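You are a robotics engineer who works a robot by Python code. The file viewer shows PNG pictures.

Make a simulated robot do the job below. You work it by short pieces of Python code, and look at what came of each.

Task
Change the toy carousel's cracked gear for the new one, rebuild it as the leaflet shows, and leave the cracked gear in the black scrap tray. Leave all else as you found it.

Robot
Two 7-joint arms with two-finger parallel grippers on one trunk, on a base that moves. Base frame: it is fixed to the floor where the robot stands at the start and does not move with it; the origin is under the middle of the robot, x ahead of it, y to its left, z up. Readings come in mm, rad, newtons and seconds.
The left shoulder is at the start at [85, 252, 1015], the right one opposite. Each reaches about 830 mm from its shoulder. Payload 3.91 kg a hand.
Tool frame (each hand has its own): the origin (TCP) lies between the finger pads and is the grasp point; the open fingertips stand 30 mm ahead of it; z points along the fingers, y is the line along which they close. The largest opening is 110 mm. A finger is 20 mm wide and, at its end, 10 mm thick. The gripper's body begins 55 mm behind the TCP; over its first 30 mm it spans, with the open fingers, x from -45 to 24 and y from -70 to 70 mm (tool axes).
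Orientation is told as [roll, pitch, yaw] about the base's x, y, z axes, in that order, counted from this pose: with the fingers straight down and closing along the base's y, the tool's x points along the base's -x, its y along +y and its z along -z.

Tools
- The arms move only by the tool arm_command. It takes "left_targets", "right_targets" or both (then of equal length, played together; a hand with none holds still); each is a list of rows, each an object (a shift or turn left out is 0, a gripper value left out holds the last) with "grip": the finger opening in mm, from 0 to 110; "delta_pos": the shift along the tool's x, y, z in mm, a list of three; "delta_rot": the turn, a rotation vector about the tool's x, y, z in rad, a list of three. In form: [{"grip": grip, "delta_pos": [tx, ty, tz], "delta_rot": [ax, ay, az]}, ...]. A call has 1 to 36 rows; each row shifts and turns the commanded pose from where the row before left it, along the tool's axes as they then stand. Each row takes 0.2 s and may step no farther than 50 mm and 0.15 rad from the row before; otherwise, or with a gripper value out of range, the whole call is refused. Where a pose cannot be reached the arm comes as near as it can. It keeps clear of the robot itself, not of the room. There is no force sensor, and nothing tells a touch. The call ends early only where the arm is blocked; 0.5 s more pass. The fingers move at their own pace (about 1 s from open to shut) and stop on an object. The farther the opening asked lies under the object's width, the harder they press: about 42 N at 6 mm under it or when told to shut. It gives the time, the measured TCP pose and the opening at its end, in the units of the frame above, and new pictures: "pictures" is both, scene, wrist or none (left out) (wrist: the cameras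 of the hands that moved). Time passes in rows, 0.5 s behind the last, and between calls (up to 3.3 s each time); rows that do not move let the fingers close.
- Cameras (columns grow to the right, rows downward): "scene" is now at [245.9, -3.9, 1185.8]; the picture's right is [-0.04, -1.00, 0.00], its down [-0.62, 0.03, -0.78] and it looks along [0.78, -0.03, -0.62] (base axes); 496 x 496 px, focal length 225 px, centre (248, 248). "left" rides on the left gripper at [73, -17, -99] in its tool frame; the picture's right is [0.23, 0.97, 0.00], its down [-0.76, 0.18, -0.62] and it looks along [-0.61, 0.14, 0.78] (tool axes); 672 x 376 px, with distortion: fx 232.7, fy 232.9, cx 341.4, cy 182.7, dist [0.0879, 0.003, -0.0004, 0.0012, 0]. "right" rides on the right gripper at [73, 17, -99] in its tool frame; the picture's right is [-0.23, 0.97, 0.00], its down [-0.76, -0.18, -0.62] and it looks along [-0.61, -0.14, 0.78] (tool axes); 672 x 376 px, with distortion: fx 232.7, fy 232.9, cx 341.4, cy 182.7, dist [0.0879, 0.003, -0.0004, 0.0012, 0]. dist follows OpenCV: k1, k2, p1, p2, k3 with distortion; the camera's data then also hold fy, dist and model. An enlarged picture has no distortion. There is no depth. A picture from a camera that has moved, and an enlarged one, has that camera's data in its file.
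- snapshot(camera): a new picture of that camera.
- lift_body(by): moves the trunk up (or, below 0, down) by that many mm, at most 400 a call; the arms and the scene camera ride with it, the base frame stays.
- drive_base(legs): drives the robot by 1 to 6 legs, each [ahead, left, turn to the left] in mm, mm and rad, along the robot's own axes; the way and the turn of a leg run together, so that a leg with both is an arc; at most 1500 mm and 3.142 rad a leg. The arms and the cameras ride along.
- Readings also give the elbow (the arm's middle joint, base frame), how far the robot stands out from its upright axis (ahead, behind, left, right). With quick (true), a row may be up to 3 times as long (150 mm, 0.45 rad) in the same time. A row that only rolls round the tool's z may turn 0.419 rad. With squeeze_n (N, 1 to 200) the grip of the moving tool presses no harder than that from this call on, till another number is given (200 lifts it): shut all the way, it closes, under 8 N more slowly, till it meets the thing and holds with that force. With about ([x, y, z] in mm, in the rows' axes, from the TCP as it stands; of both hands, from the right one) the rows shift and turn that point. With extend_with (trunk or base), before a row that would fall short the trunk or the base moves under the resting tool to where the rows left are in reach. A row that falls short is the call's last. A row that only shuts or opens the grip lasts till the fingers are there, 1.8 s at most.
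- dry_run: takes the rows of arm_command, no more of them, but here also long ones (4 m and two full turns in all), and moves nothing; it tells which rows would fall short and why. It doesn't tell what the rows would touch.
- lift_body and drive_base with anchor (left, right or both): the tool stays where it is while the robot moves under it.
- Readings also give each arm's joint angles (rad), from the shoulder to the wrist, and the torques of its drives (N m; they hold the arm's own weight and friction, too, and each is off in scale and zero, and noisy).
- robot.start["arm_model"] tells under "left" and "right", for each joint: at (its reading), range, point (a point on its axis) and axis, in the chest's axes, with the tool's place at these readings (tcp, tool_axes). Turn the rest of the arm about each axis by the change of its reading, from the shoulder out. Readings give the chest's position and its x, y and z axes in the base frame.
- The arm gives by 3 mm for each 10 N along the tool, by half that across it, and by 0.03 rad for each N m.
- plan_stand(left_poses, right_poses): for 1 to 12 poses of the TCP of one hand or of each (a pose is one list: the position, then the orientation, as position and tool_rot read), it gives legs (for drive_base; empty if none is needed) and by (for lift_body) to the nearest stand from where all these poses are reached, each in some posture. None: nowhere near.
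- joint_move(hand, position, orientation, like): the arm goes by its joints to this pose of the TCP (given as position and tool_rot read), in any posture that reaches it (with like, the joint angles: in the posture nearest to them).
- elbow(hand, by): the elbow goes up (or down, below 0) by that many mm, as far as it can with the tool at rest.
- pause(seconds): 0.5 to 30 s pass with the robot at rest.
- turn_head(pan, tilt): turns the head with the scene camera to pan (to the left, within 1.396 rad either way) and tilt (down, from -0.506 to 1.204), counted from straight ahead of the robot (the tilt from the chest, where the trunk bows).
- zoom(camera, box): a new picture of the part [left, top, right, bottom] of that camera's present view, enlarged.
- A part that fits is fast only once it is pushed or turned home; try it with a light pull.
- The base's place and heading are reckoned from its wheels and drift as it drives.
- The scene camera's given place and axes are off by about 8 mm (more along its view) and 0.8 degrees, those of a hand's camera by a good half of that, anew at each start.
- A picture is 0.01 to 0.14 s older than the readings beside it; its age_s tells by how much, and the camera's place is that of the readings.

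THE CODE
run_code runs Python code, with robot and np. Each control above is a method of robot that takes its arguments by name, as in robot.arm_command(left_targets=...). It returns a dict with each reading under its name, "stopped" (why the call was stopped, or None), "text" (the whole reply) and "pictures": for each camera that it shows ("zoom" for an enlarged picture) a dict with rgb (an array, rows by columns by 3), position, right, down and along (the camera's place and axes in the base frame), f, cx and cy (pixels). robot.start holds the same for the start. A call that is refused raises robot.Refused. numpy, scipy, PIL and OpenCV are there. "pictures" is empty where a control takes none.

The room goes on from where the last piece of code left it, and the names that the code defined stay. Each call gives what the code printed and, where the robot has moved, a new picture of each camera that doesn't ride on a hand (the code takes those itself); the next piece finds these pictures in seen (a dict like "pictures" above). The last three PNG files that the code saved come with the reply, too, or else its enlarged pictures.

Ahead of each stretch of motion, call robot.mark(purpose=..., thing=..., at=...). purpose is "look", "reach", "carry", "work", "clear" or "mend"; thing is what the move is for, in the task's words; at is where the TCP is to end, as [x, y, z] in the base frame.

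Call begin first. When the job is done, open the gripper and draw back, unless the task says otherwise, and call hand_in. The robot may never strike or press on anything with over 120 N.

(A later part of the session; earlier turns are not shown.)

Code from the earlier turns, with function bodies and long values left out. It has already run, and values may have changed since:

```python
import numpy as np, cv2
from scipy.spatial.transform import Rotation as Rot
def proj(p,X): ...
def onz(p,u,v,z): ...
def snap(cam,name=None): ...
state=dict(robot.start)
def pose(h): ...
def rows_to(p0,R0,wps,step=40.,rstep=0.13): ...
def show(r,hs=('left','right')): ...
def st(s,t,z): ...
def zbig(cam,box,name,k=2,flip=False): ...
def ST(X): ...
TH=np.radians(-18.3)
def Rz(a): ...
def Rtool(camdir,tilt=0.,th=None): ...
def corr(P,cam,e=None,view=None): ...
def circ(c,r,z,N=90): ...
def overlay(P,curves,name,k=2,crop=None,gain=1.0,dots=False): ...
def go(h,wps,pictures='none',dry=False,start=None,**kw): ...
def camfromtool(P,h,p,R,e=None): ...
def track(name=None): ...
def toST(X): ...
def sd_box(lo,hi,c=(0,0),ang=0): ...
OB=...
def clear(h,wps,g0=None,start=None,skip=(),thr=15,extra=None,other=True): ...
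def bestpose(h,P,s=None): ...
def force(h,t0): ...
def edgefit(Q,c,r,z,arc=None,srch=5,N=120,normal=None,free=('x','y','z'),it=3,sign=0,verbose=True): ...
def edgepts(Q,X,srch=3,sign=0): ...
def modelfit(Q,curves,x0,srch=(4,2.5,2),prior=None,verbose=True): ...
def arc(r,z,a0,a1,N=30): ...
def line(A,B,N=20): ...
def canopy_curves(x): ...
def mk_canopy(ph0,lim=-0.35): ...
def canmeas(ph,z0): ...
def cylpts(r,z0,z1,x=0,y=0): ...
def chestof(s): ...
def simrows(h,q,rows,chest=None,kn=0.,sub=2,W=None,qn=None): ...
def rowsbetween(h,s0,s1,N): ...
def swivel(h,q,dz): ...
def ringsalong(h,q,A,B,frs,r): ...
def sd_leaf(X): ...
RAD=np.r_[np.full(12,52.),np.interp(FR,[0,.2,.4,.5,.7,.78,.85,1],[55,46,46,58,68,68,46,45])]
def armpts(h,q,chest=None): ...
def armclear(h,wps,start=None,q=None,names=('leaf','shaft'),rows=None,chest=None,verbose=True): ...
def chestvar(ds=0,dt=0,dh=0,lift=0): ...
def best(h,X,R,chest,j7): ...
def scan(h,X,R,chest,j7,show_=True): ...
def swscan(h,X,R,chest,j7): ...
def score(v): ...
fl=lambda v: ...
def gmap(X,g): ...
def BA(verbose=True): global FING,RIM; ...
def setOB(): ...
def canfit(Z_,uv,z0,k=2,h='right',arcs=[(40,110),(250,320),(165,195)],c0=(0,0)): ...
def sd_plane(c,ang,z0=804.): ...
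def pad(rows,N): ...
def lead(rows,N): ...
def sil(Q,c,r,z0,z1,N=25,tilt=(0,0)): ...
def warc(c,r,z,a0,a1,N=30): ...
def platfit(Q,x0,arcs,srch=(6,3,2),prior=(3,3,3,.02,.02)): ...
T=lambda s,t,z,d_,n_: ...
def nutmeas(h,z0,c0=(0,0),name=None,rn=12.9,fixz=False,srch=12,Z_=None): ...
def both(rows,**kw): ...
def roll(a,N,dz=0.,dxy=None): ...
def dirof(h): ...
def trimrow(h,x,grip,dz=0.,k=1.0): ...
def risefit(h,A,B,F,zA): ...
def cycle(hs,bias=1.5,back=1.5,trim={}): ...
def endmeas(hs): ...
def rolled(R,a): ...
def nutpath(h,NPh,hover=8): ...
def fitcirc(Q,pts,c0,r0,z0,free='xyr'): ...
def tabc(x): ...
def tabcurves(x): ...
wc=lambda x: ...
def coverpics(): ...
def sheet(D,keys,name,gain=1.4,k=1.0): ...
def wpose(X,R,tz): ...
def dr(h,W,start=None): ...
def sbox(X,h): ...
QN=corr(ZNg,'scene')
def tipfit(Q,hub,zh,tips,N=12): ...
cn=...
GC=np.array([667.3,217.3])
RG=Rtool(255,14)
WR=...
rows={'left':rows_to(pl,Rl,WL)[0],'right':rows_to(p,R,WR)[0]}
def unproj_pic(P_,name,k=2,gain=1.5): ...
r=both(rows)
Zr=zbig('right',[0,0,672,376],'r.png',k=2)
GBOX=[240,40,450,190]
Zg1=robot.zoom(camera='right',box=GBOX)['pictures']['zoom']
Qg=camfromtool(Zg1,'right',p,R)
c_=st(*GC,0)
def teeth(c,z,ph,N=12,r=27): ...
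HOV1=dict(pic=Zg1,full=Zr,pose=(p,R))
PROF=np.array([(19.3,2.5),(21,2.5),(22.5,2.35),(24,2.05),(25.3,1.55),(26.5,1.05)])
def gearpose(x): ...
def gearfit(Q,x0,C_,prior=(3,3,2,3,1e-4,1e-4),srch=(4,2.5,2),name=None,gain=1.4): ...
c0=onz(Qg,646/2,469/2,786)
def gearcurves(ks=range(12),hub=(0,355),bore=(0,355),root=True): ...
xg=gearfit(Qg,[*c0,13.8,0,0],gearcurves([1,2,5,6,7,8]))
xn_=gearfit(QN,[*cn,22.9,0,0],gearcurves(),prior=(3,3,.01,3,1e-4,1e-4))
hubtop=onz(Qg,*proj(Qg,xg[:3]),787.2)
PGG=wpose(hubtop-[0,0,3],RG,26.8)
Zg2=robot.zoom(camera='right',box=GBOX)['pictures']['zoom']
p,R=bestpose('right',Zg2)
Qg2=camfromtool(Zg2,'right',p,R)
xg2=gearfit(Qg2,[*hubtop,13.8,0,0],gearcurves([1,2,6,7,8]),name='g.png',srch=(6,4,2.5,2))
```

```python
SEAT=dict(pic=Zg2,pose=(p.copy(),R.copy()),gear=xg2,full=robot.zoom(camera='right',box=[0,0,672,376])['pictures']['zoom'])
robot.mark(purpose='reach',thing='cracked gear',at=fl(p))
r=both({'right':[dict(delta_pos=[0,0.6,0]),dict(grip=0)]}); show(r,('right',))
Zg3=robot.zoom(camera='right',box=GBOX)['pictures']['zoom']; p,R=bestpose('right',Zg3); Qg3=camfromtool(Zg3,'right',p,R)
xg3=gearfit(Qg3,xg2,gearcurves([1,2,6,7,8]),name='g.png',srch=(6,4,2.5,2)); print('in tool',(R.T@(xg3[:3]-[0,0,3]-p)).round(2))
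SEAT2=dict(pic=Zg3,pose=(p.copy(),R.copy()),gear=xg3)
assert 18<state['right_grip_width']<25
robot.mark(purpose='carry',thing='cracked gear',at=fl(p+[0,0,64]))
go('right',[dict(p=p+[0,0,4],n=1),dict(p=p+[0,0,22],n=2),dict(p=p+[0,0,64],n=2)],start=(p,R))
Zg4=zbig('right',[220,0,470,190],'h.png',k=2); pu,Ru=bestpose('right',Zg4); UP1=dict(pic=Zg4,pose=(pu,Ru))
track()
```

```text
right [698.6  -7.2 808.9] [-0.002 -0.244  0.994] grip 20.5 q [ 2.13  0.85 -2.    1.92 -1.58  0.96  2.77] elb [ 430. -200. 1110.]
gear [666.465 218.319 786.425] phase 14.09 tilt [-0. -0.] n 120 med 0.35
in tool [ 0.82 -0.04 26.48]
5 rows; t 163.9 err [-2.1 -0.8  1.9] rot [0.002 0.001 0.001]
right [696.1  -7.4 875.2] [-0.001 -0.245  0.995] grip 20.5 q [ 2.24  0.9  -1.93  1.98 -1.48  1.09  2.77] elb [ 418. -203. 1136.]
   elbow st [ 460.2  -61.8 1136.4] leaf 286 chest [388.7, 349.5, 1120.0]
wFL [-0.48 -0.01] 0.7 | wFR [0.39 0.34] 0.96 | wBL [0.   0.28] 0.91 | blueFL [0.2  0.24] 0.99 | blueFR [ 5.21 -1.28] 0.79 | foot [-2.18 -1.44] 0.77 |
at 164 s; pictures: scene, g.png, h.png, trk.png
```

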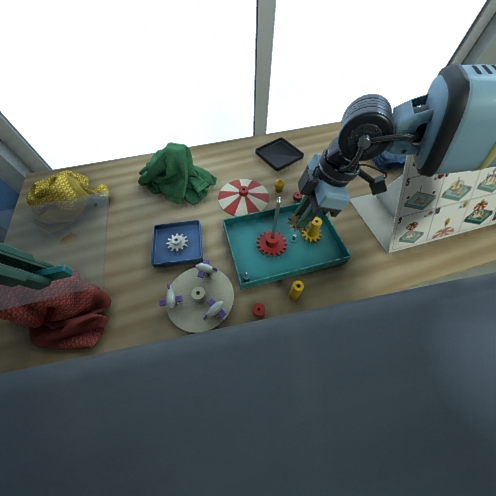

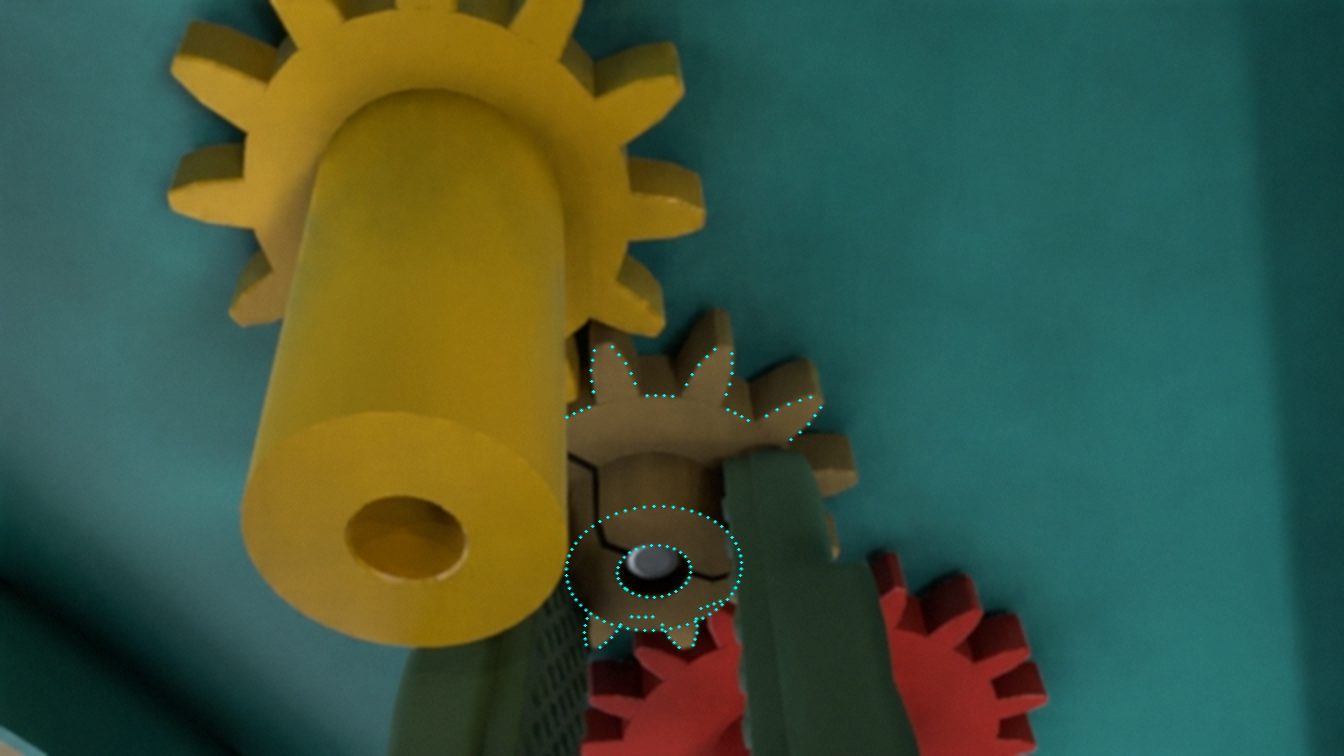

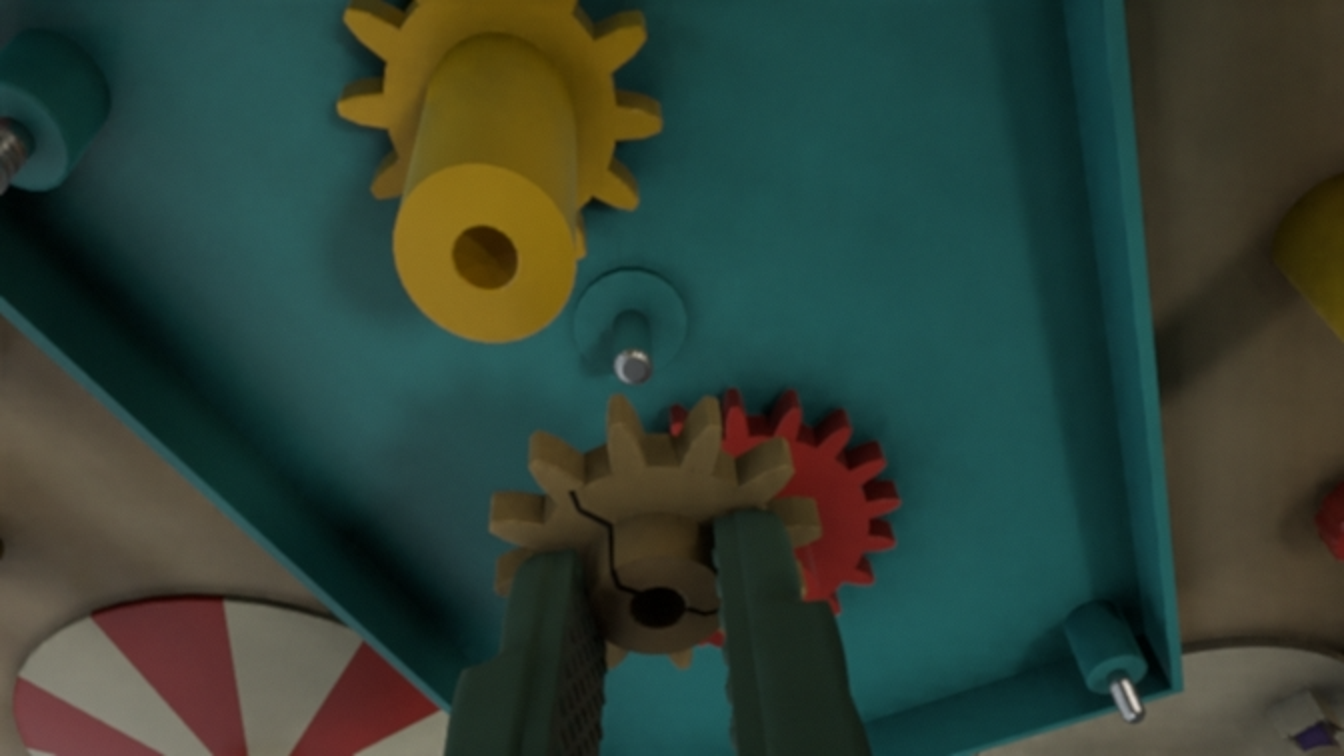

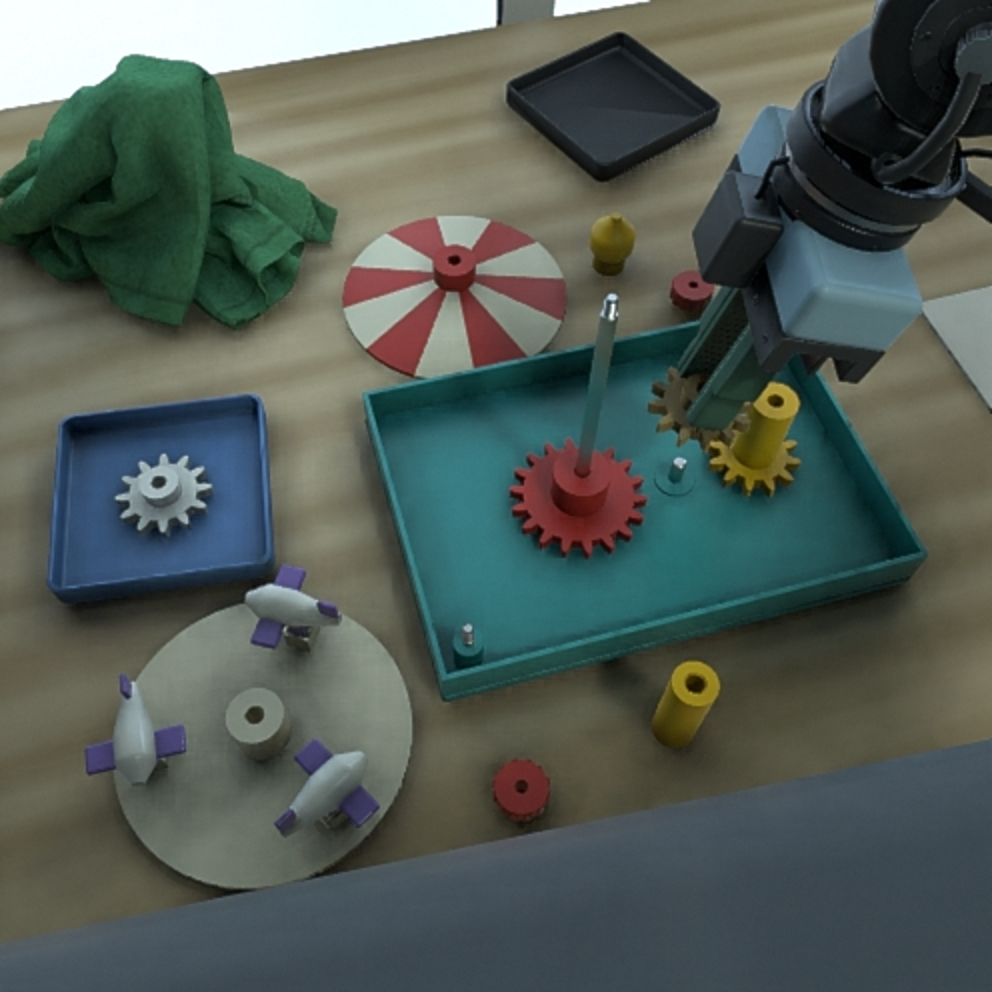

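```python
Zs=snap('scene'); Q=corr(Zs,'scene'); BB=sbox(st(996,136,770),30); ZB=robot.zoom(camera='scene',box=BB)['pictures']['zoom']; QBk=corr(ZB,'scene')
cs=np.array([st(*c,777) for c in((920,174),(958,62),(1068,100),(1038,207),(920,174))])
overlay(QBk,[cs,circ(st(966,146,0),27,763)],'a.png',gain=1.8)
```

```text
at 164 s; pictures: a.png
```

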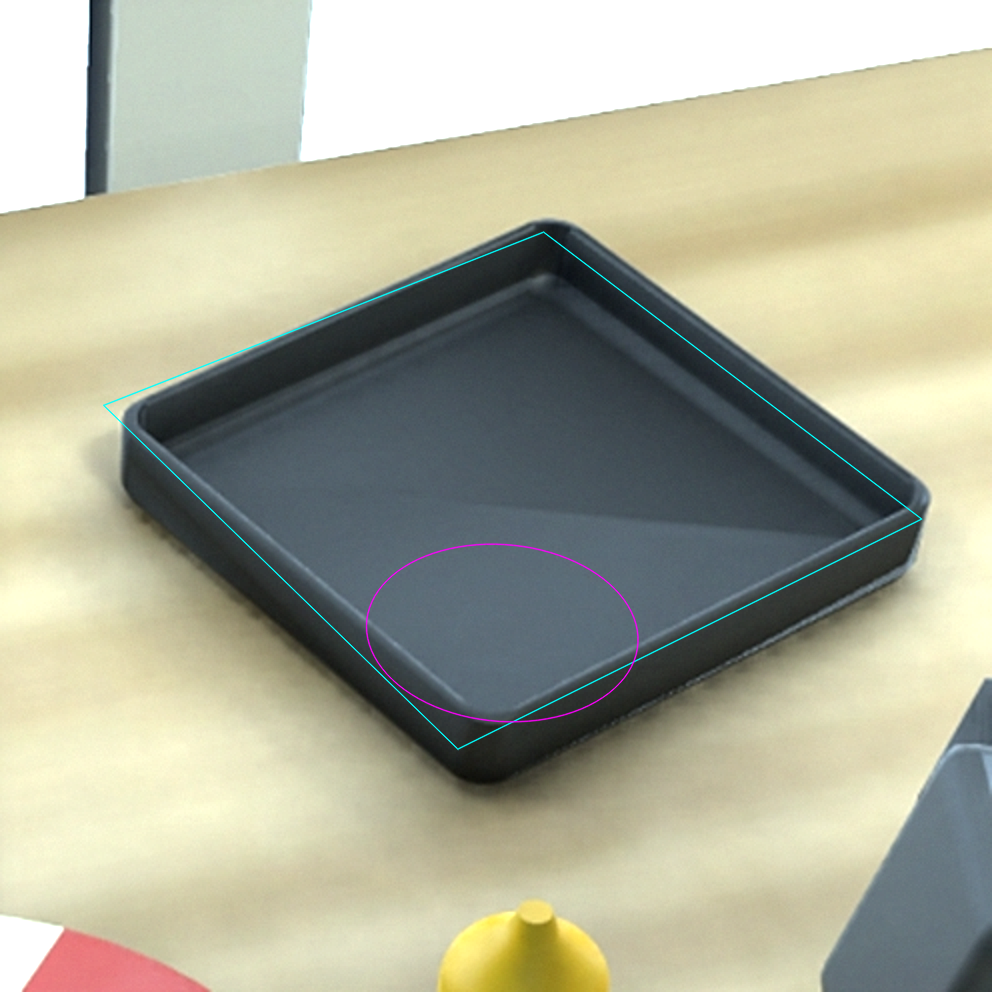

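```python
sides=[((150,443),(455,698)),((530,702),(905,508)),((140,398),(530,223)),((575,226),(920,484))]
L_=[[ST(onz(QBk,u/2,v/2,777))[:2] for u,v in s_] for s_ in sides]
def isect(A,B): 
    t_=np.linalg.solve(np.c_[A[1]-A[0],B[0]-B[1]],B[0]-A[0])[0]; return A[0]+t_*(A[1]-A[0])
TC=np.array([isect(L_[0],L_[1]),isect(L_[1],L_[3]),isect(L_[3],L_[2]),isect(L_[2],L_[0])]); print(TC.round(1),[round(np.linalg.norm(TC[i]-TC[i-1]),1) for i in range(4)])
e1=(TC[1]-TC[0])/np.linalg.norm(TC[1]-TC[0]); e2=(TC[3]-TC[0])/np.linalg.norm(TC[3]-TC[0]); print(e1,e2)
an=np.degrees(np.arctan2(e2[1],e2[0]))
OB.pop('black',None)
OB['blackA']=sd_box([0,-2,758],[120,3,777],TC[0],an); OB['blackB']=sd_box([-3,-120,758],[2,0,777],TC[0],an)
DROP=TC[0]+39*e1+38*e2; print(DROP)
# gear in the tool frame
pS,RS=SEAT2['pose']; gtop=RS.T@(SEAT2['gear'][:3]-pS); gload=(np.vstack([cylpts(27,-18,-10),cylpts(11,-10,0)])+SEAT2['gear'][:3]-pS)@RS
for d2,T_ in((200,29),(200,31),(197,30),(204,31)):
    R2=Rtool(d2,T_); Y=gload@R2.T; gb=R2@(gtop+RS.T@[0,0,-18]); p2=st(*DROP,0)-gb; p2[2]=762.9+0.5-Y[:,2].min()
    W=[dict(p=st(700,200,882),R=Rtool(249,15.5),n=1),dict(p=st(800,165,885),R=Rtool(226,22),n=4),dict(p=st(885,140,858),R=Rtool(d2+5,T_-1.5),n=3),dict(p=p2+[0,0,32]+st(-6,0,0),R=R2,n=2),dict(p=p2+[0,0,8],n=1)]
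    print(d2,T_,ST(p2),'gear tilt',np.degrees(np.arccos((R2@RS.T)[2,2])).round(1))
    clear('right',W+[dict(p=p2,n=1),dict(grip=32,n=1)],start=(pu,Ru),extra=gload,skip=('table',),thr=25,other=False); armclear('right',W+[dict(p=p2,n=1)],start=(pu,Ru),names=('leaf','shaft')); print(dr('right',W+[dict(p=p2,n=1)],(pu,Ru)))
```

```text
[[ 925.   166.4]
 [ 964.7   56.6]
 [1074.1   94.9]
 [1035.9  206. ]] [np.float64(117.7), np.float64(116.7), np.float64(115.9), np.float64(117.5)]
[ 0.34 -0.94] [0.942 0.337]
[974.064 142.485]
200 29 [959.  137.  808.4] gear tilt 15.0
13 rows; close: {('load', 'blackB'): (8.0, 11), ('load', 'blackA'): (10.0, 11), ('finger', 'blackA'): (10.6, 12), ('load', 'knob'): (14.6, 0), ('load', 'finial'): (20.4, 7), ('finger', 'blackB'): (22.7, 11)}
arm clear {'leaf': (-1, 7), 'shaft': (127, 11), 'left': (400, 0)} min joint margins [0.74 0.64 0.65 0.34 1.42 0.93 0.  ] end q [ 1.9   0.24 -1.79  0.37 -1.2   0.84  2.74] elb [ 572.  123. 1047.]
(12, 'every row is in reach')
200 31 [957.8 136.6 808.8] gear tilt 17.0
13 rows; close: {('load', 'blackB'): (8.0, 11), ('load', 'blackA'): (10.0, 11), ('finger', 'blackA'): (10.6, 12), ('load', 'knob'): (14.6, 0), ('load', 'finial'): (20.6, 7), ('finger', 'blackB'): (22.3, 12)}
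arm clear {'leaf': (-5, 7), 'shaft': (134, 0), 'left': (400, 0)} min joint margins [0.74 0.7  0.65 0.47 1.42 0.93 0.  ] end q [ 1.91  0.3  -1.81  0.51 -1.22  0.78  2.81] elb [ 567.  101. 1051.]
(12, 'every row is in reach')
197 30 [958.1 137.6 808.6] gear tilt 16.0
13 rows; close: {('load', 'blackB'): (8.0, 12), ('load', 'blackA'): (9.9, 11), ('finger', 'blackA'): (10.1, 12), ('load', 'knob'): (14.6, 0), ('load', 'finial'): (20.7, 7), ('finger', 'blackB'): (21.6, 12)}
arm clear {'leaf': (1, 7), 'shaft': (133, 11), 'left': (400, 0)} min joint margins [0.74 0.69 0.59 0.47 1.41 0.93 0.  ] end q [ 1.94  0.29 -1.9   0.5  -1.18  0.77  2.89] elb [ 569.  106. 1055.]
(12, 'every row is in reach')
204 31 [958.2 135.4 808.8] gear tilt 17.0
13 rows; close: {('load', 'blackB'): (8.2, 12), ('load', 'blackA'): (10.2, 11), ('finger', 'blackA'): (11.4, 12), ('load', 'knob'): (14.6, 0), ('load', 'finial'): (20.3, 7), ('finger', 'blackB'): (20.8, 12)}
arm clear {'leaf': (-10, 7), 'shaft': (134, 0), 'left': (400, 0)} min joint margins [0.74 0.67 0.66 0.38 1.42 0.93 0.  ] end q [ 1.89  0.27 -1.7   0.41 -1.22  0.83  2.65] elb [ 568.  111. 1044.]
(12, 'every row is in reach')
at 164 s; pictures: scene
```

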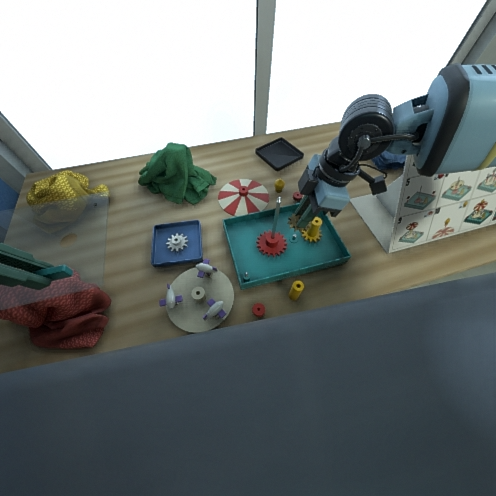

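```python
R2=Rtool(199,29.5); Y=gload@R2.T; gb=R2@(gtop+RS.T@[0,0,-18]); p2=st(*DROP,0)-gb; p2[2]=762.9+0.5-Y[:,2].min()
def along(h,W,start,q=None):
    rows,_,_=rows_to(*start,W); qs=simrows(h,state[h+'_joint angles'] if q is None else q,rows)
    print(' leaf',[int((OB['leaf'](toST(armpts(h,x)))-RAD).min()) for x in qs]); print(' j7',[round(float(x[6]),2) for x in qs]); print(' j4',[round(float(x[3]),2) for x in qs]); print(' step',round(max(np.linalg.norm(r_['delta_pos']) for r_ in rows),1),round(max(np.linalg.norm(r_['delta_rot']) for r_ in rows),3))
for tm,zm in((205,885),(215,880),(200,895)):
    W=[dict(p=st(700,210,880),R=Rtool(254,15),n=1),dict(p=st(790,tm+3,zm),R=Rtool(246,18),n=3),dict(p=st(880,tm-15,zm-8),R=Rtool(225,23.5),n=3),dict(p=st(935,156,858),R=Rtool(206,27.5),n=3),dict(p=p2+[0,0,28]+st(-5,2,0),R=R2,n=1),dict(p=p2+[0,0,8],n=1)]
    clear('right',W+[dict(p=p2,n=1),dict(grip=32,n=1)],start=(pu,Ru),extra=gload,skip=('table',),thr=25,other=False); along('right',W+[dict(p=p2,n=1)],(pu,Ru)); print(dr('right',W+[dict(p=p2,n=1)],(pu,Ru)))
```

```text
14 rows; close: {('load', 'blackB'): (8.0, 13), ('load', 'blackA'): (10.0, 12), ('finger', 'blackA'): (10.4, 13), ('load', 'knob'): (16.6, 0), ('body', 'shaft'): (22.5, 1), ('finger', 'blackB'): (22.5, 13)}
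 leaf [69, 58, 48, 44, 37, 33, 32, 28, 26, 27, 28, 38, 41]
 j7 [2.7, 2.67, 2.64, 2.61, 2.66, 2.71, 2.75, 2.81, 2.87, 2.91, 2.94, 2.83, 2.8]
 j4 [1.84, 1.72, 1.6, 1.47, 1.35, 1.23, 1.09, 1.01, 0.91, 0.79, 0.63, 0.48, 0.44]
 step 36.7 0.127
(13, 'every row is in reach')
14 rows; close: {('load', 'blackB'): (8.0, 13), ('load', 'blackA'): (10.0, 12), ('finger', 'blackA'): (10.4, 13), ('load', 'knob'): (16.6, 0), ('body', 'shaft'): (20.6, 1), ('finger', 'blackB'): (22.5, 13), ('load', 'finial'): (24.2, 7)}
 leaf [69, 59, 51, 48, 42, 38, 37, 31, 27, 27, 28, 38, 41]
 j7 [2.7, 2.68, 2.66, 2.63, 2.68, 2.73, 2.77, 2.82, 2.87, 2.92, 2.94, 2.83, 2.8]
 j4 [1.84, 1.72, 1.6, 1.47, 1.35, 1.23, 1.09, 1.01, 0.91, 0.79, 0.63, 0.48, 0.44]
 step 36.7 0.127
(13, 'every row is in reach')
14 rows; close: {('load', 'blackB'): (8.0, 13), ('load', 'blackA'): (10.0, 12), ('finger', 'blackA'): (10.4, 13), ('load', 'knob'): (16.6, 0), ('finger', 'blackB'): (22.5, 13), ('body', 'shaft'): (24.1, 1)}
 leaf [69, 58, 49, 45, 38, 34, 33, 28, 26, 27, 28, 38, 41]
 j7 [2.7, 2.67, 2.64, 2.6, 2.65, 2.7, 2.74, 2.8, 2.86, 2.91, 2.94, 2.83, 2.8]
 j4 [1.84, 1.72, 1.6, 1.47, 1.35, 1.23, 1.09, 1.01, 0.91, 0.79, 0.63, 0.48, 0.44]
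 step 36.7 0.127
(13, 'every row is in reach')
at 164 s; pictures: scene
```

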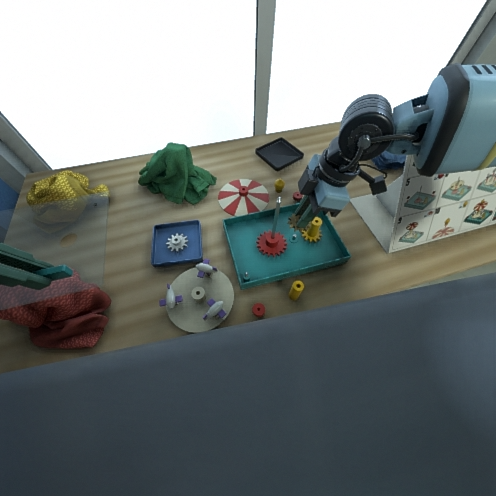

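```python
R2=Rtool(201,30); Y=gload@R2.T; gb=R2@(gtop+RS.T@[0,0,-18]); p2=st(*DROP,0)-gb; p2[2]=762.9+0.5-Y[:,2].min()
W=[dict(p=st(700,210,880),R=Rtool(254,15),n=1),dict(p=st(790,214,886),R=Rtool(246,18),n=3),dict(p=st(880,200,880),R=Rtool(226,23.5),n=3),dict(p=st(935,162,860),R=Rtool(210,27.5),n=3),dict(p=p2+[0,0,28]+st(-5,4,0),R=Rtool(204,29.3),n=1),dict(p=p2+[0,0,8],R=R2,n=1)]
clear('right',W+[dict(p=p2,n=1),dict(grip=32,n=1)],start=(pu,Ru),extra=gload,skip=('table',),thr=25,other=False); along('right',W+[dict(p=p2,n=1)],(pu,Ru))
qs=simrows('right',state['right_joint angles'],rows_to(pu,Ru,W)[0]); assert min((OB['leaf'](toST(armpts('right',x)))-RAD).min() for x in qs)>24 and max(x[6] for x in qs)<2.88
WTRAY=W
robot.mark(purpose='carry',thing='cracked gear',at=fl(p2))
go('right',W,start=(pu,Ru))
Zr=zbig('right',[150,0,550,230],'r.png',k=2); p,R=bestpose('right',Zr); print(ST(p),ST(p2),(OB['leaf'](toST(armpts('right',state['right_joint angles'])))-RAD).min())
ZB=robot.zoom(camera='scene',box=BB)['pictures']['zoom']; overlay(corr(ZB,'scene'),[np.array([st(*c,777) for c in TC[[0,1,2,3,0]]])],'a.png',gain=1.8)
```

```text
14 rows; close: {('load', 'blackB'): (8.0, 12), ('load', 'blackA'): (10.1, 13), ('finger', 'blackA'): (10.8, 13), ('load', 'knob'): (16.6, 0), ('body', 'shaft'): (21.7, 1), ('finger', 'blackB'): (22.1, 13)}
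 leaf [69, 59, 51, 48, 42, 39, 39, 33, 29, 29, 28, 35, 39]
 j7 [2.7, 2.68, 2.65, 2.63, 2.67, 2.71, 2.75, 2.78, 2.8, 2.82, 2.78, 2.77, 2.74]
 j4 [1.84, 1.72, 1.6, 1.47, 1.35, 1.23, 1.09, 1.0, 0.9, 0.77, 0.56, 0.47, 0.42]
 step 36.8 0.121
12 rows; t 166.7 err [ 1.8  0.2 -0.7] rot [0.002 0.002 0.004]
right [ 954.7 -171.2  815.9] [ 0.002 -0.522  0.05 ] grip 20.5 q [ 1.9   0.24 -1.75  0.38 -1.21  0.85  2.71] elb [ 582.  -64. 1050.]
   elbow st [ 572.3  121.9 1049.7] leaf 183 chest [388.4, 348.6, 1120.6]
[960.3 137.3 816.2] [958.5 136.5 808.6] 42.70185221296265
at 167 s; pictures: scene, r.png, a.png
```

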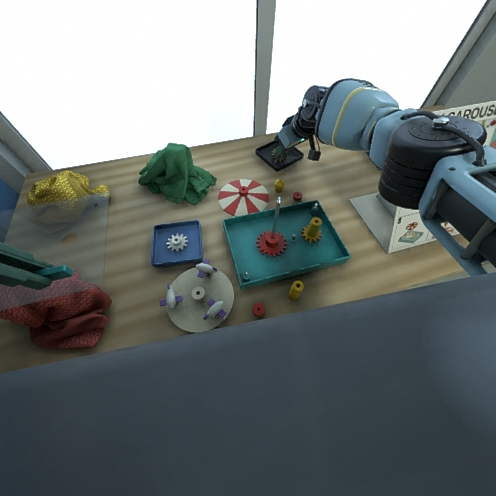

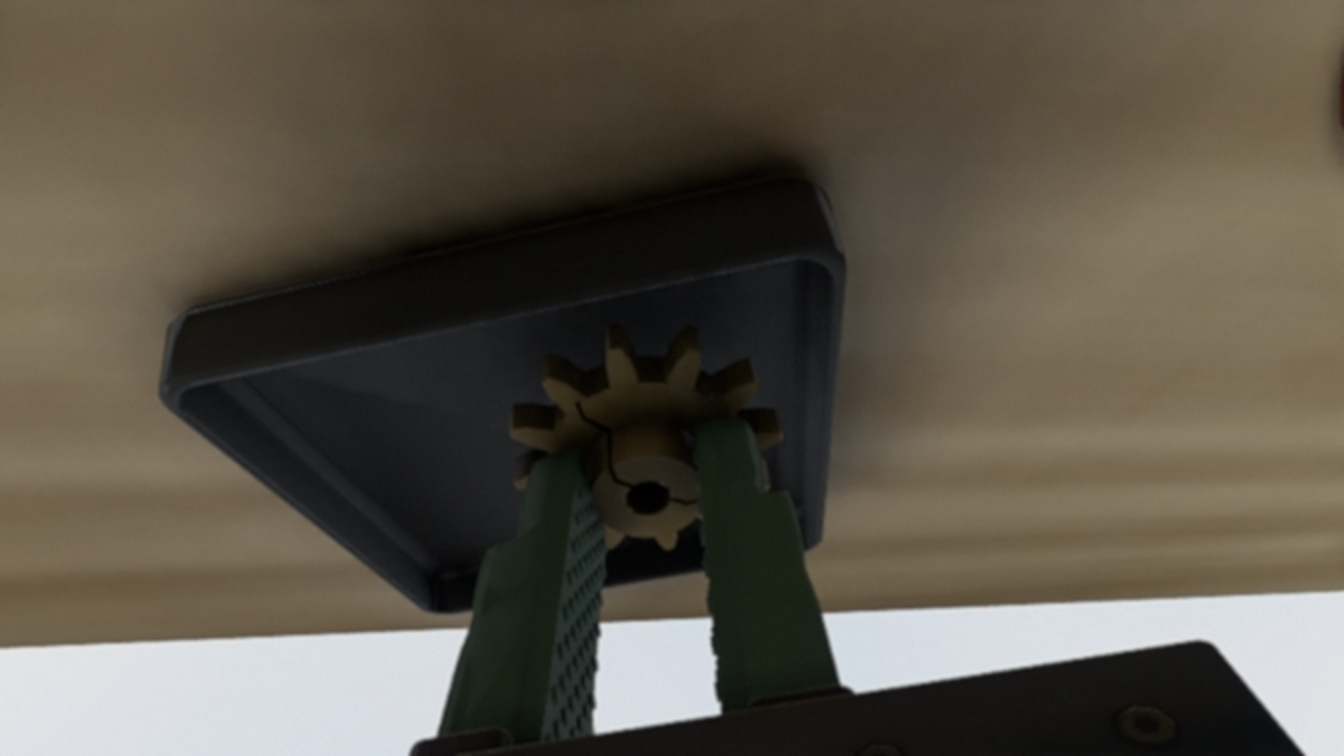

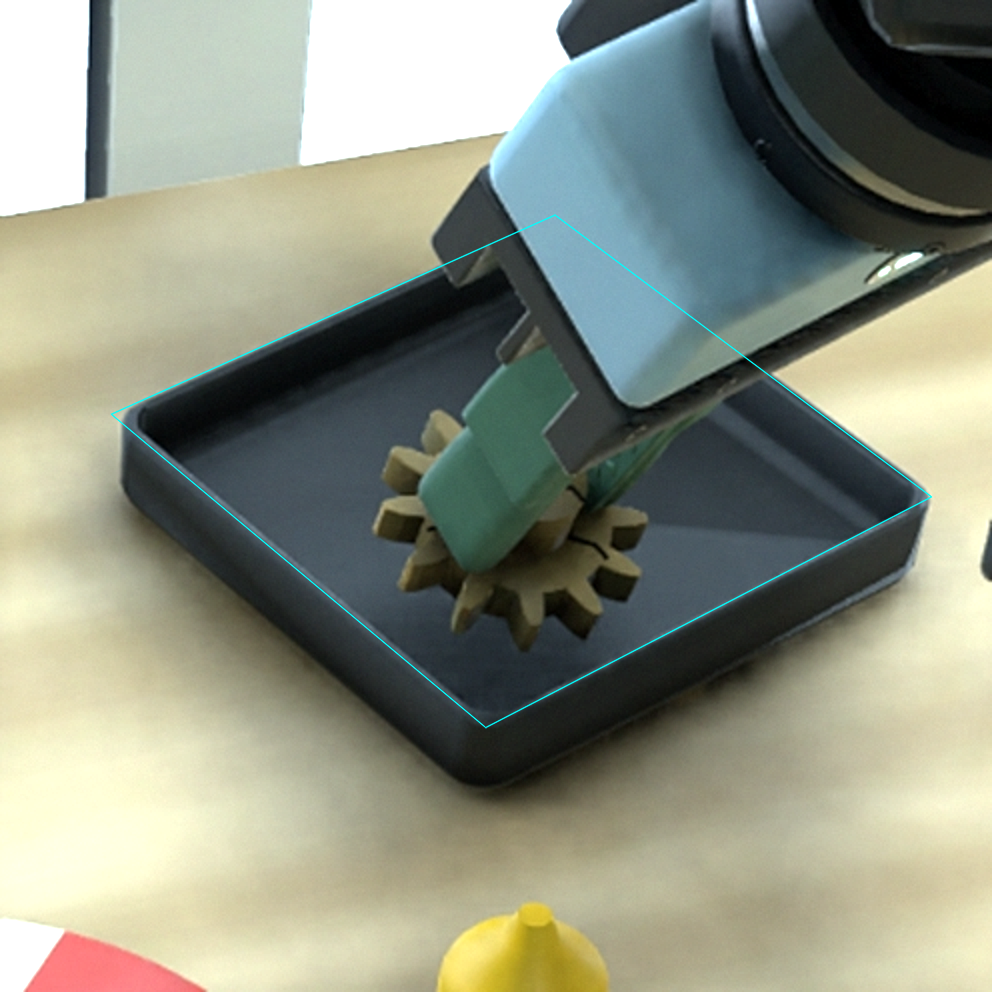

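```python
robot.mark(purpose='carry',thing='cracked gear',at=fl(p-[0,0,8]))
go('right',[dict(p=p-[0,0,8],n=1),dict(n=1)],start=(p,R))
robot.mark(purpose='clear',thing='cracked gear',at=fl(p-[0,0,8]))
r=both({'right':[dict(grip=36)]})
Zr=zbig('right',[150,0,550,230],'r.png',k=2); p,R=bestpose('right',Zr); print(ST(p))
pl,Rl=pose('left'); dt=ST(pl)[1]-195.2; OB['coverH']=sd_box([566,111+dt,943],[769,387+dt,950])
NG=xn_[:3].copy(); RN=Rtool(293.5,14); PN=wpose(NG-[0,0,3],RN,26.8); print(ST(PN))
W=[dict(p=p+st(-8,3,28),R=Rtool(204,29.3),n=1),dict(p=st(930,168,865),R=Rtool(211,27.3),n=1),dict(p=st(865,235,892),R=Rtool(238,21),n=4),dict(p=st(790,390,895),R=Rtool(272,16),n=5),dict(p=PN+st(8,-22,52),R=Rtool(290,14),n=3),dict(p=PN+[0,0,22],R=RN,grip=34,n=1)]
clear('right',W+[dict(p=PN,n=1)],start=(p,R),skip=('table',),thr=35); along('right',W+[dict(p=PN,n=1)],(p,R)); armclear('right',W+[dict(p=PN,n=1)],start=(p,R),names=('leaf','shaft','coverH','green')); print(dr('right',W+[dict(p=PN,n=1)],(p,R)))
```

```text
2 rows; t 167.4 err [0.2 0.2 0.3] rot [-0.    -0.001 -0.005]
right [ 955.1 -171.   808.5] [ 0.001 -0.522  0.045] grip 20.5 q [ 1.9   0.23 -1.77  0.36 -1.19  0.84  2.7 ] elb [ 579.  -63. 1044.]
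   elbow st [ 569.2  121.7 1044.2] leaf 183 chest [389.2, 349.7, 1117.8]
[961.5 137.3 808.4]
[742.5 498.2 804. ]
16 rows; close: {('finger', 'blue'): (-4.5, 15), ('finger', 'blackA'): (15.7, 0), ('finger', 'blackB'): (28.0, 0)}
 leaf [27, 31, 37, 45, 54, 65, 83, 103, 123, 135, 144, 150, 160, 174, 187, 187]
 j7 [2.78, 2.83, 2.78, 2.72, 2.66, 2.59, 2.56, 2.52, 2.47, 2.43, 2.37, 2.32, 2.27, 2.2, 2.15, 2.13]
 j4 [0.58, 0.83, 0.92, 0.99, 1.06, 1.11, 1.16, 1.2, 1.23, 1.25, 1.25, 1.24, 1.22, 1.18, 1.12, 1.09]
 step 46.2 0.127
arm clear {'leaf': (28, 0), 'shaft': (53, 15), 'coverH': (85, 15), 'green': (142, 15), 'left': (257, 14)} min joint margins [0.81 0.36 0.72 0.54 1.56 0.81 0.17] end q [ 2.   -0.04 -1.85  1.09 -1.3   1.15  2.13] elb [ 586.  215. 1072.]
(16, 'every row is in reach')
at 168 s; pictures: scene, r.png
```

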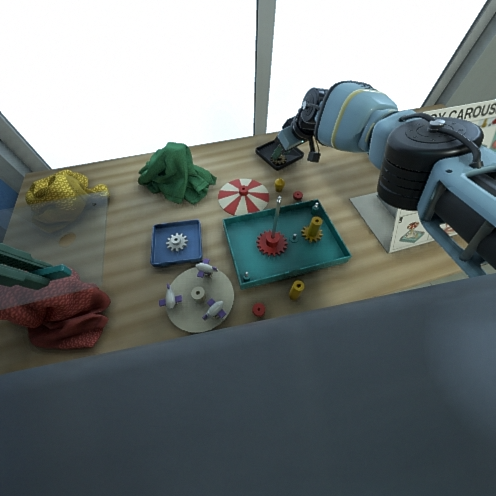

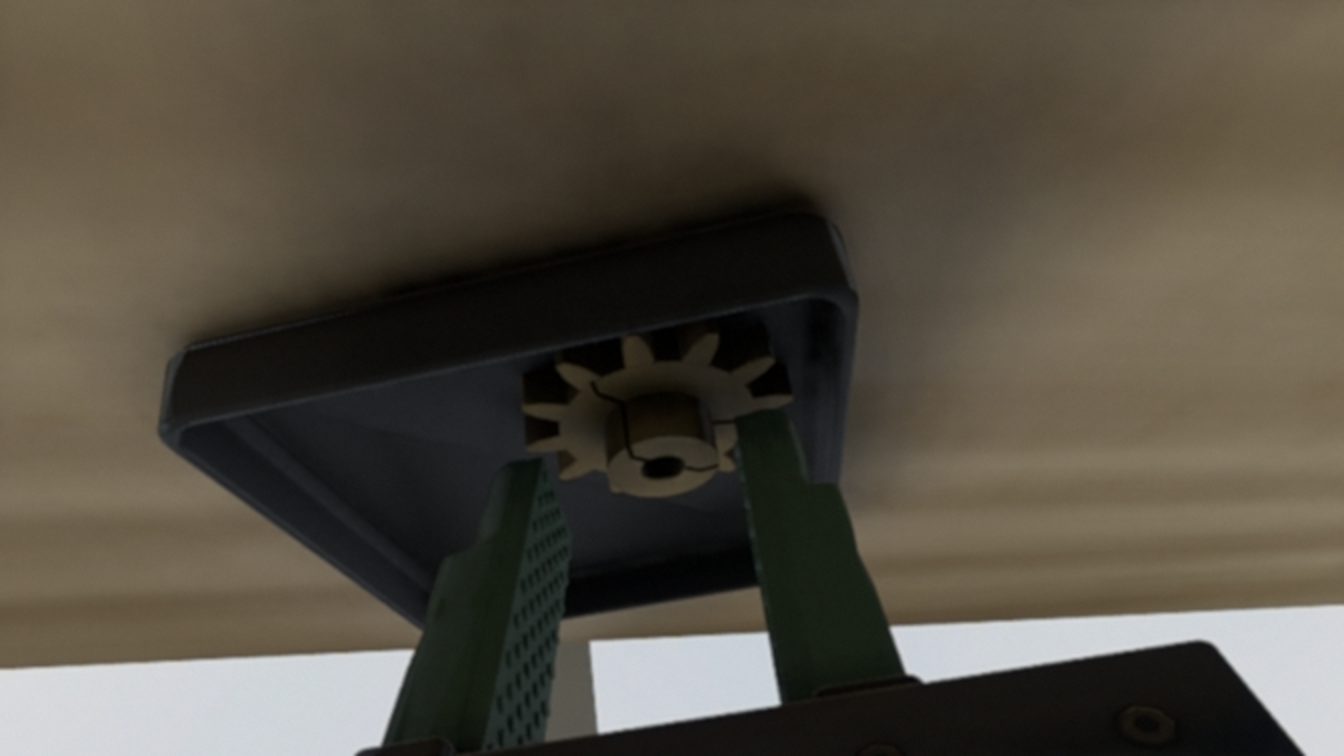

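```python
RN=Rtool(263.5,14); PN=wpose(NG-[0,0,3],RN,26.8)
W=[dict(p=p+st(-8,3,28),R=Rtool(204,29.3),n=1),dict(p=st(930,168,865),R=Rtool(211,27.3),n=1),dict(p=st(865,235,892),R=Rtool(234,21),n=4),dict(p=st(790,390,895),R=Rtool(256,16),n=4),dict(p=PN+st(8,-22,52),R=Rtool(262,14),n=3),dict(p=PN+[0,0,22],R=RN,grip=34,n=1)]
clear('right',W+[dict(p=PN,n=1)],start=(p,R),skip=('table',),thr=35); along('right',W+[dict(p=PN,n=1)],(p,R)); armclear('right',W+[dict(p=PN,n=1)],start=(p,R),names=('leaf','shaft','coverH','green'))
qs=simrows('right',state['right_joint angles'],rows_to(p,R,W)[0]); assert min((OB['leaf'](toST(armpts('right',x)))-RAD).min() for x in qs)>24 and max(x[6] for x in qs)<2.88
robot.mark(purpose='reach',thing='new gear',at=fl(PN))
go('right',W,start=(p,R))
Zn1=robot.zoom(camera='right',box=GBOX)['pictures']['zoom']; p,R=bestpose('right',Zn1); Qn1=camfromtool(Zn1,'right',p,R)
overlay(Qn1,[np.repeat(np.vstack([c@gearpose(xn_)[1].T+xn_[:3] for c in gearcurves()]),2,0)],'g.png',dots=True)
track()
```

```text
15 rows; close: {('finger', 'blue'): (-4.5, 14), ('finger', 'blackA'): (15.7, 0), ('finger', 'blackB'): (28.0, 0)}
 leaf [27, 31, 37, 46, 56, 67, 90, 116, 136, 147, 152, 160, 171, 179, 178]
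 j7 [2.78, 2.83, 2.81, 2.77, 2.73, 2.69, 2.71, 2.72, 2.72, 2.72, 2.75, 2.78, 2.81, 2.81, 2.8]
 j4 [0.58, 0.83, 0.93, 1.01, 1.08, 1.14, 1.22, 1.27, 1.31, 1.33, 1.34, 1.34, 1.33, 1.28, 1.26]
 step 46.2 0.127
arm clear {'leaf': (28, 0), 'shaft': (55, 14), 'coverH': (88, 14), 'green': (164, 14), 'left': (249, 13)} min joint margins [0.77 0.4  0.64 0.54 1.47 0.9  0.17] end q [ 2.06 -0.   -1.93  1.26 -1.39  0.99  2.8 ] elb [ 588.  199. 1090.]
14 rows; t 171.3 err [-2.8 -0.3  1. ] rot [-0.004  0.002  0.002]
right [855.2 240.1 827. ] [ 0.   -0.24  1.14] grip 33.5 q [ 2.1   0.02 -1.9   1.3  -1.38  1.03  2.82] elb [ 620.    0. 1098.]
   elbow st [ 589.   195.1 1098.2] leaf 241 chest [389.3, 350.5, 1116.7]
wFL [-0.3   0.15] 0.73 | wFR [ 0.94 -1.92] 0.93 | wBL [1.75 0.09] 0.9 | blueFL [1.36 1.07] 0.93 | blueFR [ 5.71 -0.74] 0.79 | foot [ 2.06 -3.94] 0.98 |
at 171 s; pictures: scene, g.png, trk.png
```

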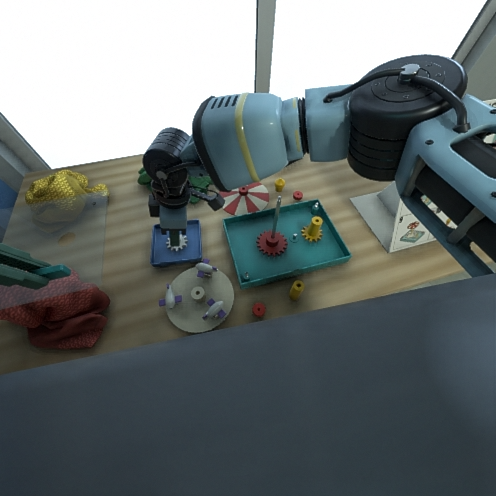

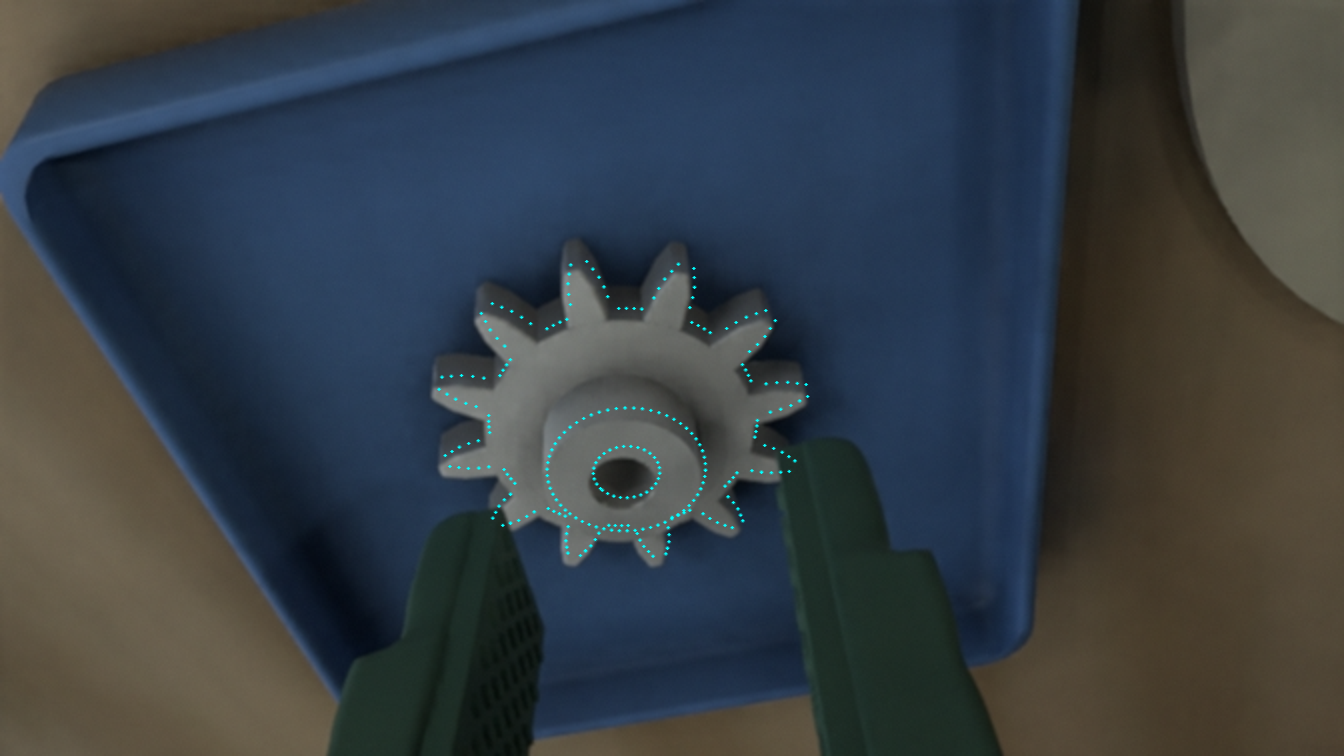

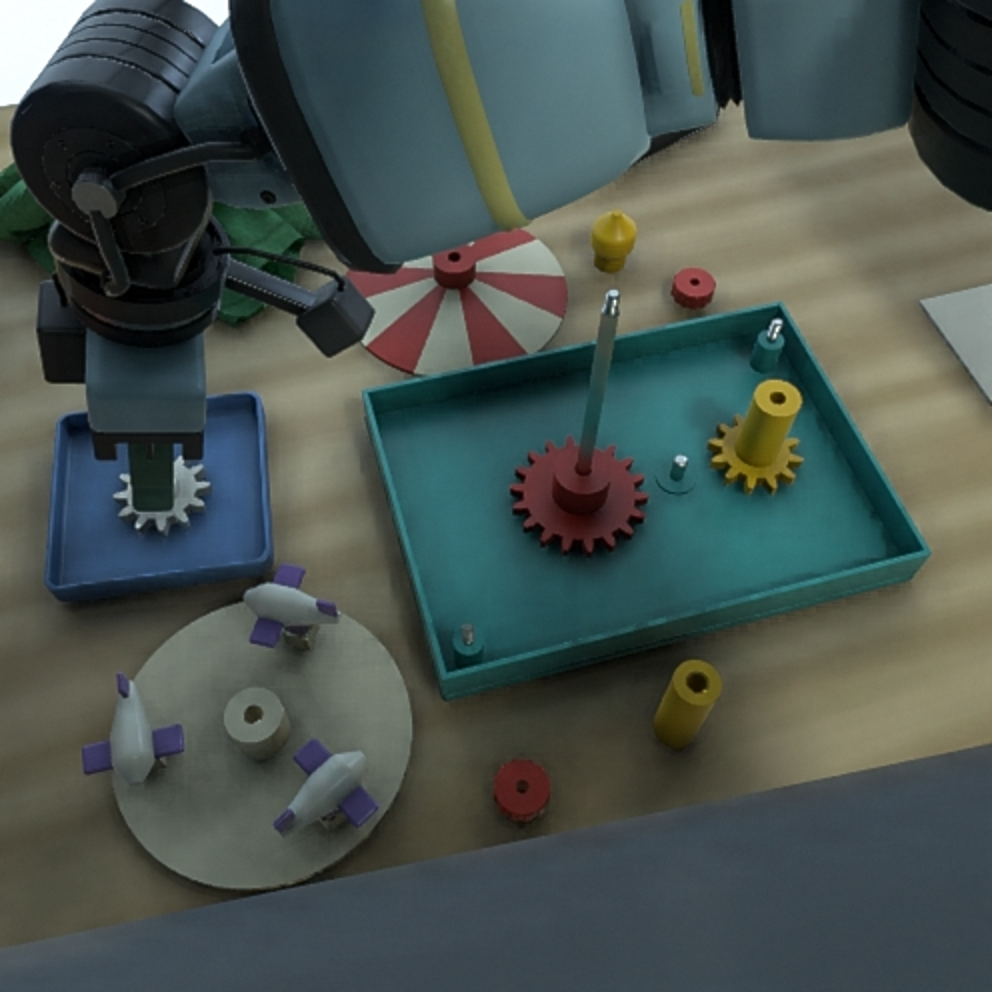

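```python
c0=onz(Qn1,622/2,483/2,781)
xn1=gearfit(Qn1,[*c0,22.4,0,0],gearcurves([0,1,2,4,5,6,7,8,9,10,11]),name='n.png',gain=1.2)
hubN=xn1[:3]-[0,0,0.2]; dN=255+(xn1[3]-13.95); print('dir',dN)
RN=Rtool(dN,14); PN=wpose(hubN-[0,0,3],RN,26.5); print(ST(PN))
assert abs(xn1[2]-781)<2.5
go('right',[dict(p=PN+[0,0,7],R=RN,n=1),dict(p=PN,grip=32,n=1)],start=(p,R))
Zn2=robot.zoom(camera='right',box=GBOX)['pictures']['zoom']; p,R=bestpose('right',Zn2); Qn2=camfromtool(Zn2,'right',p,R)
xn2=gearfit(Qn2,xn1,gearcurves([1,2,6,7,8,9]),name='g.png',srch=(7,4,2.5,2),gain=1.2); print('in tool',(R.T@(xn2[:3]-[0,0,3]-p)).round(2),dirof('right'))
```

```text
gear [740.808 504.73  782.266] phase 22.42 tilt [-0.  0.] n 218 med 0.28
dir 263.4693357677244
[740.1 498.4 804.8]
2 rows; t 172.3 err [2.4 0.  0.1] rot [ 0.002 -0.002  0.001]
right [861.5 240.8 804.9] [-0.001 -0.247  1.139] grip 31.4 q [ 2.05 -0.   -1.91  1.24 -1.4   1.    2.78] elb [ 620.    4. 1085.]
   elbow st [ 587.   198.4 1085.4] leaf 241 chest [389.6, 350.6, 1116.6]
gear [739.688 504.063 782.479] phase 22.45 tilt [-0.  0.] n 140 med 0.24
in tool [ 0.46  2.38 25.88] 263.6
at 172 s; pictures: scene, n.png, g.png
```

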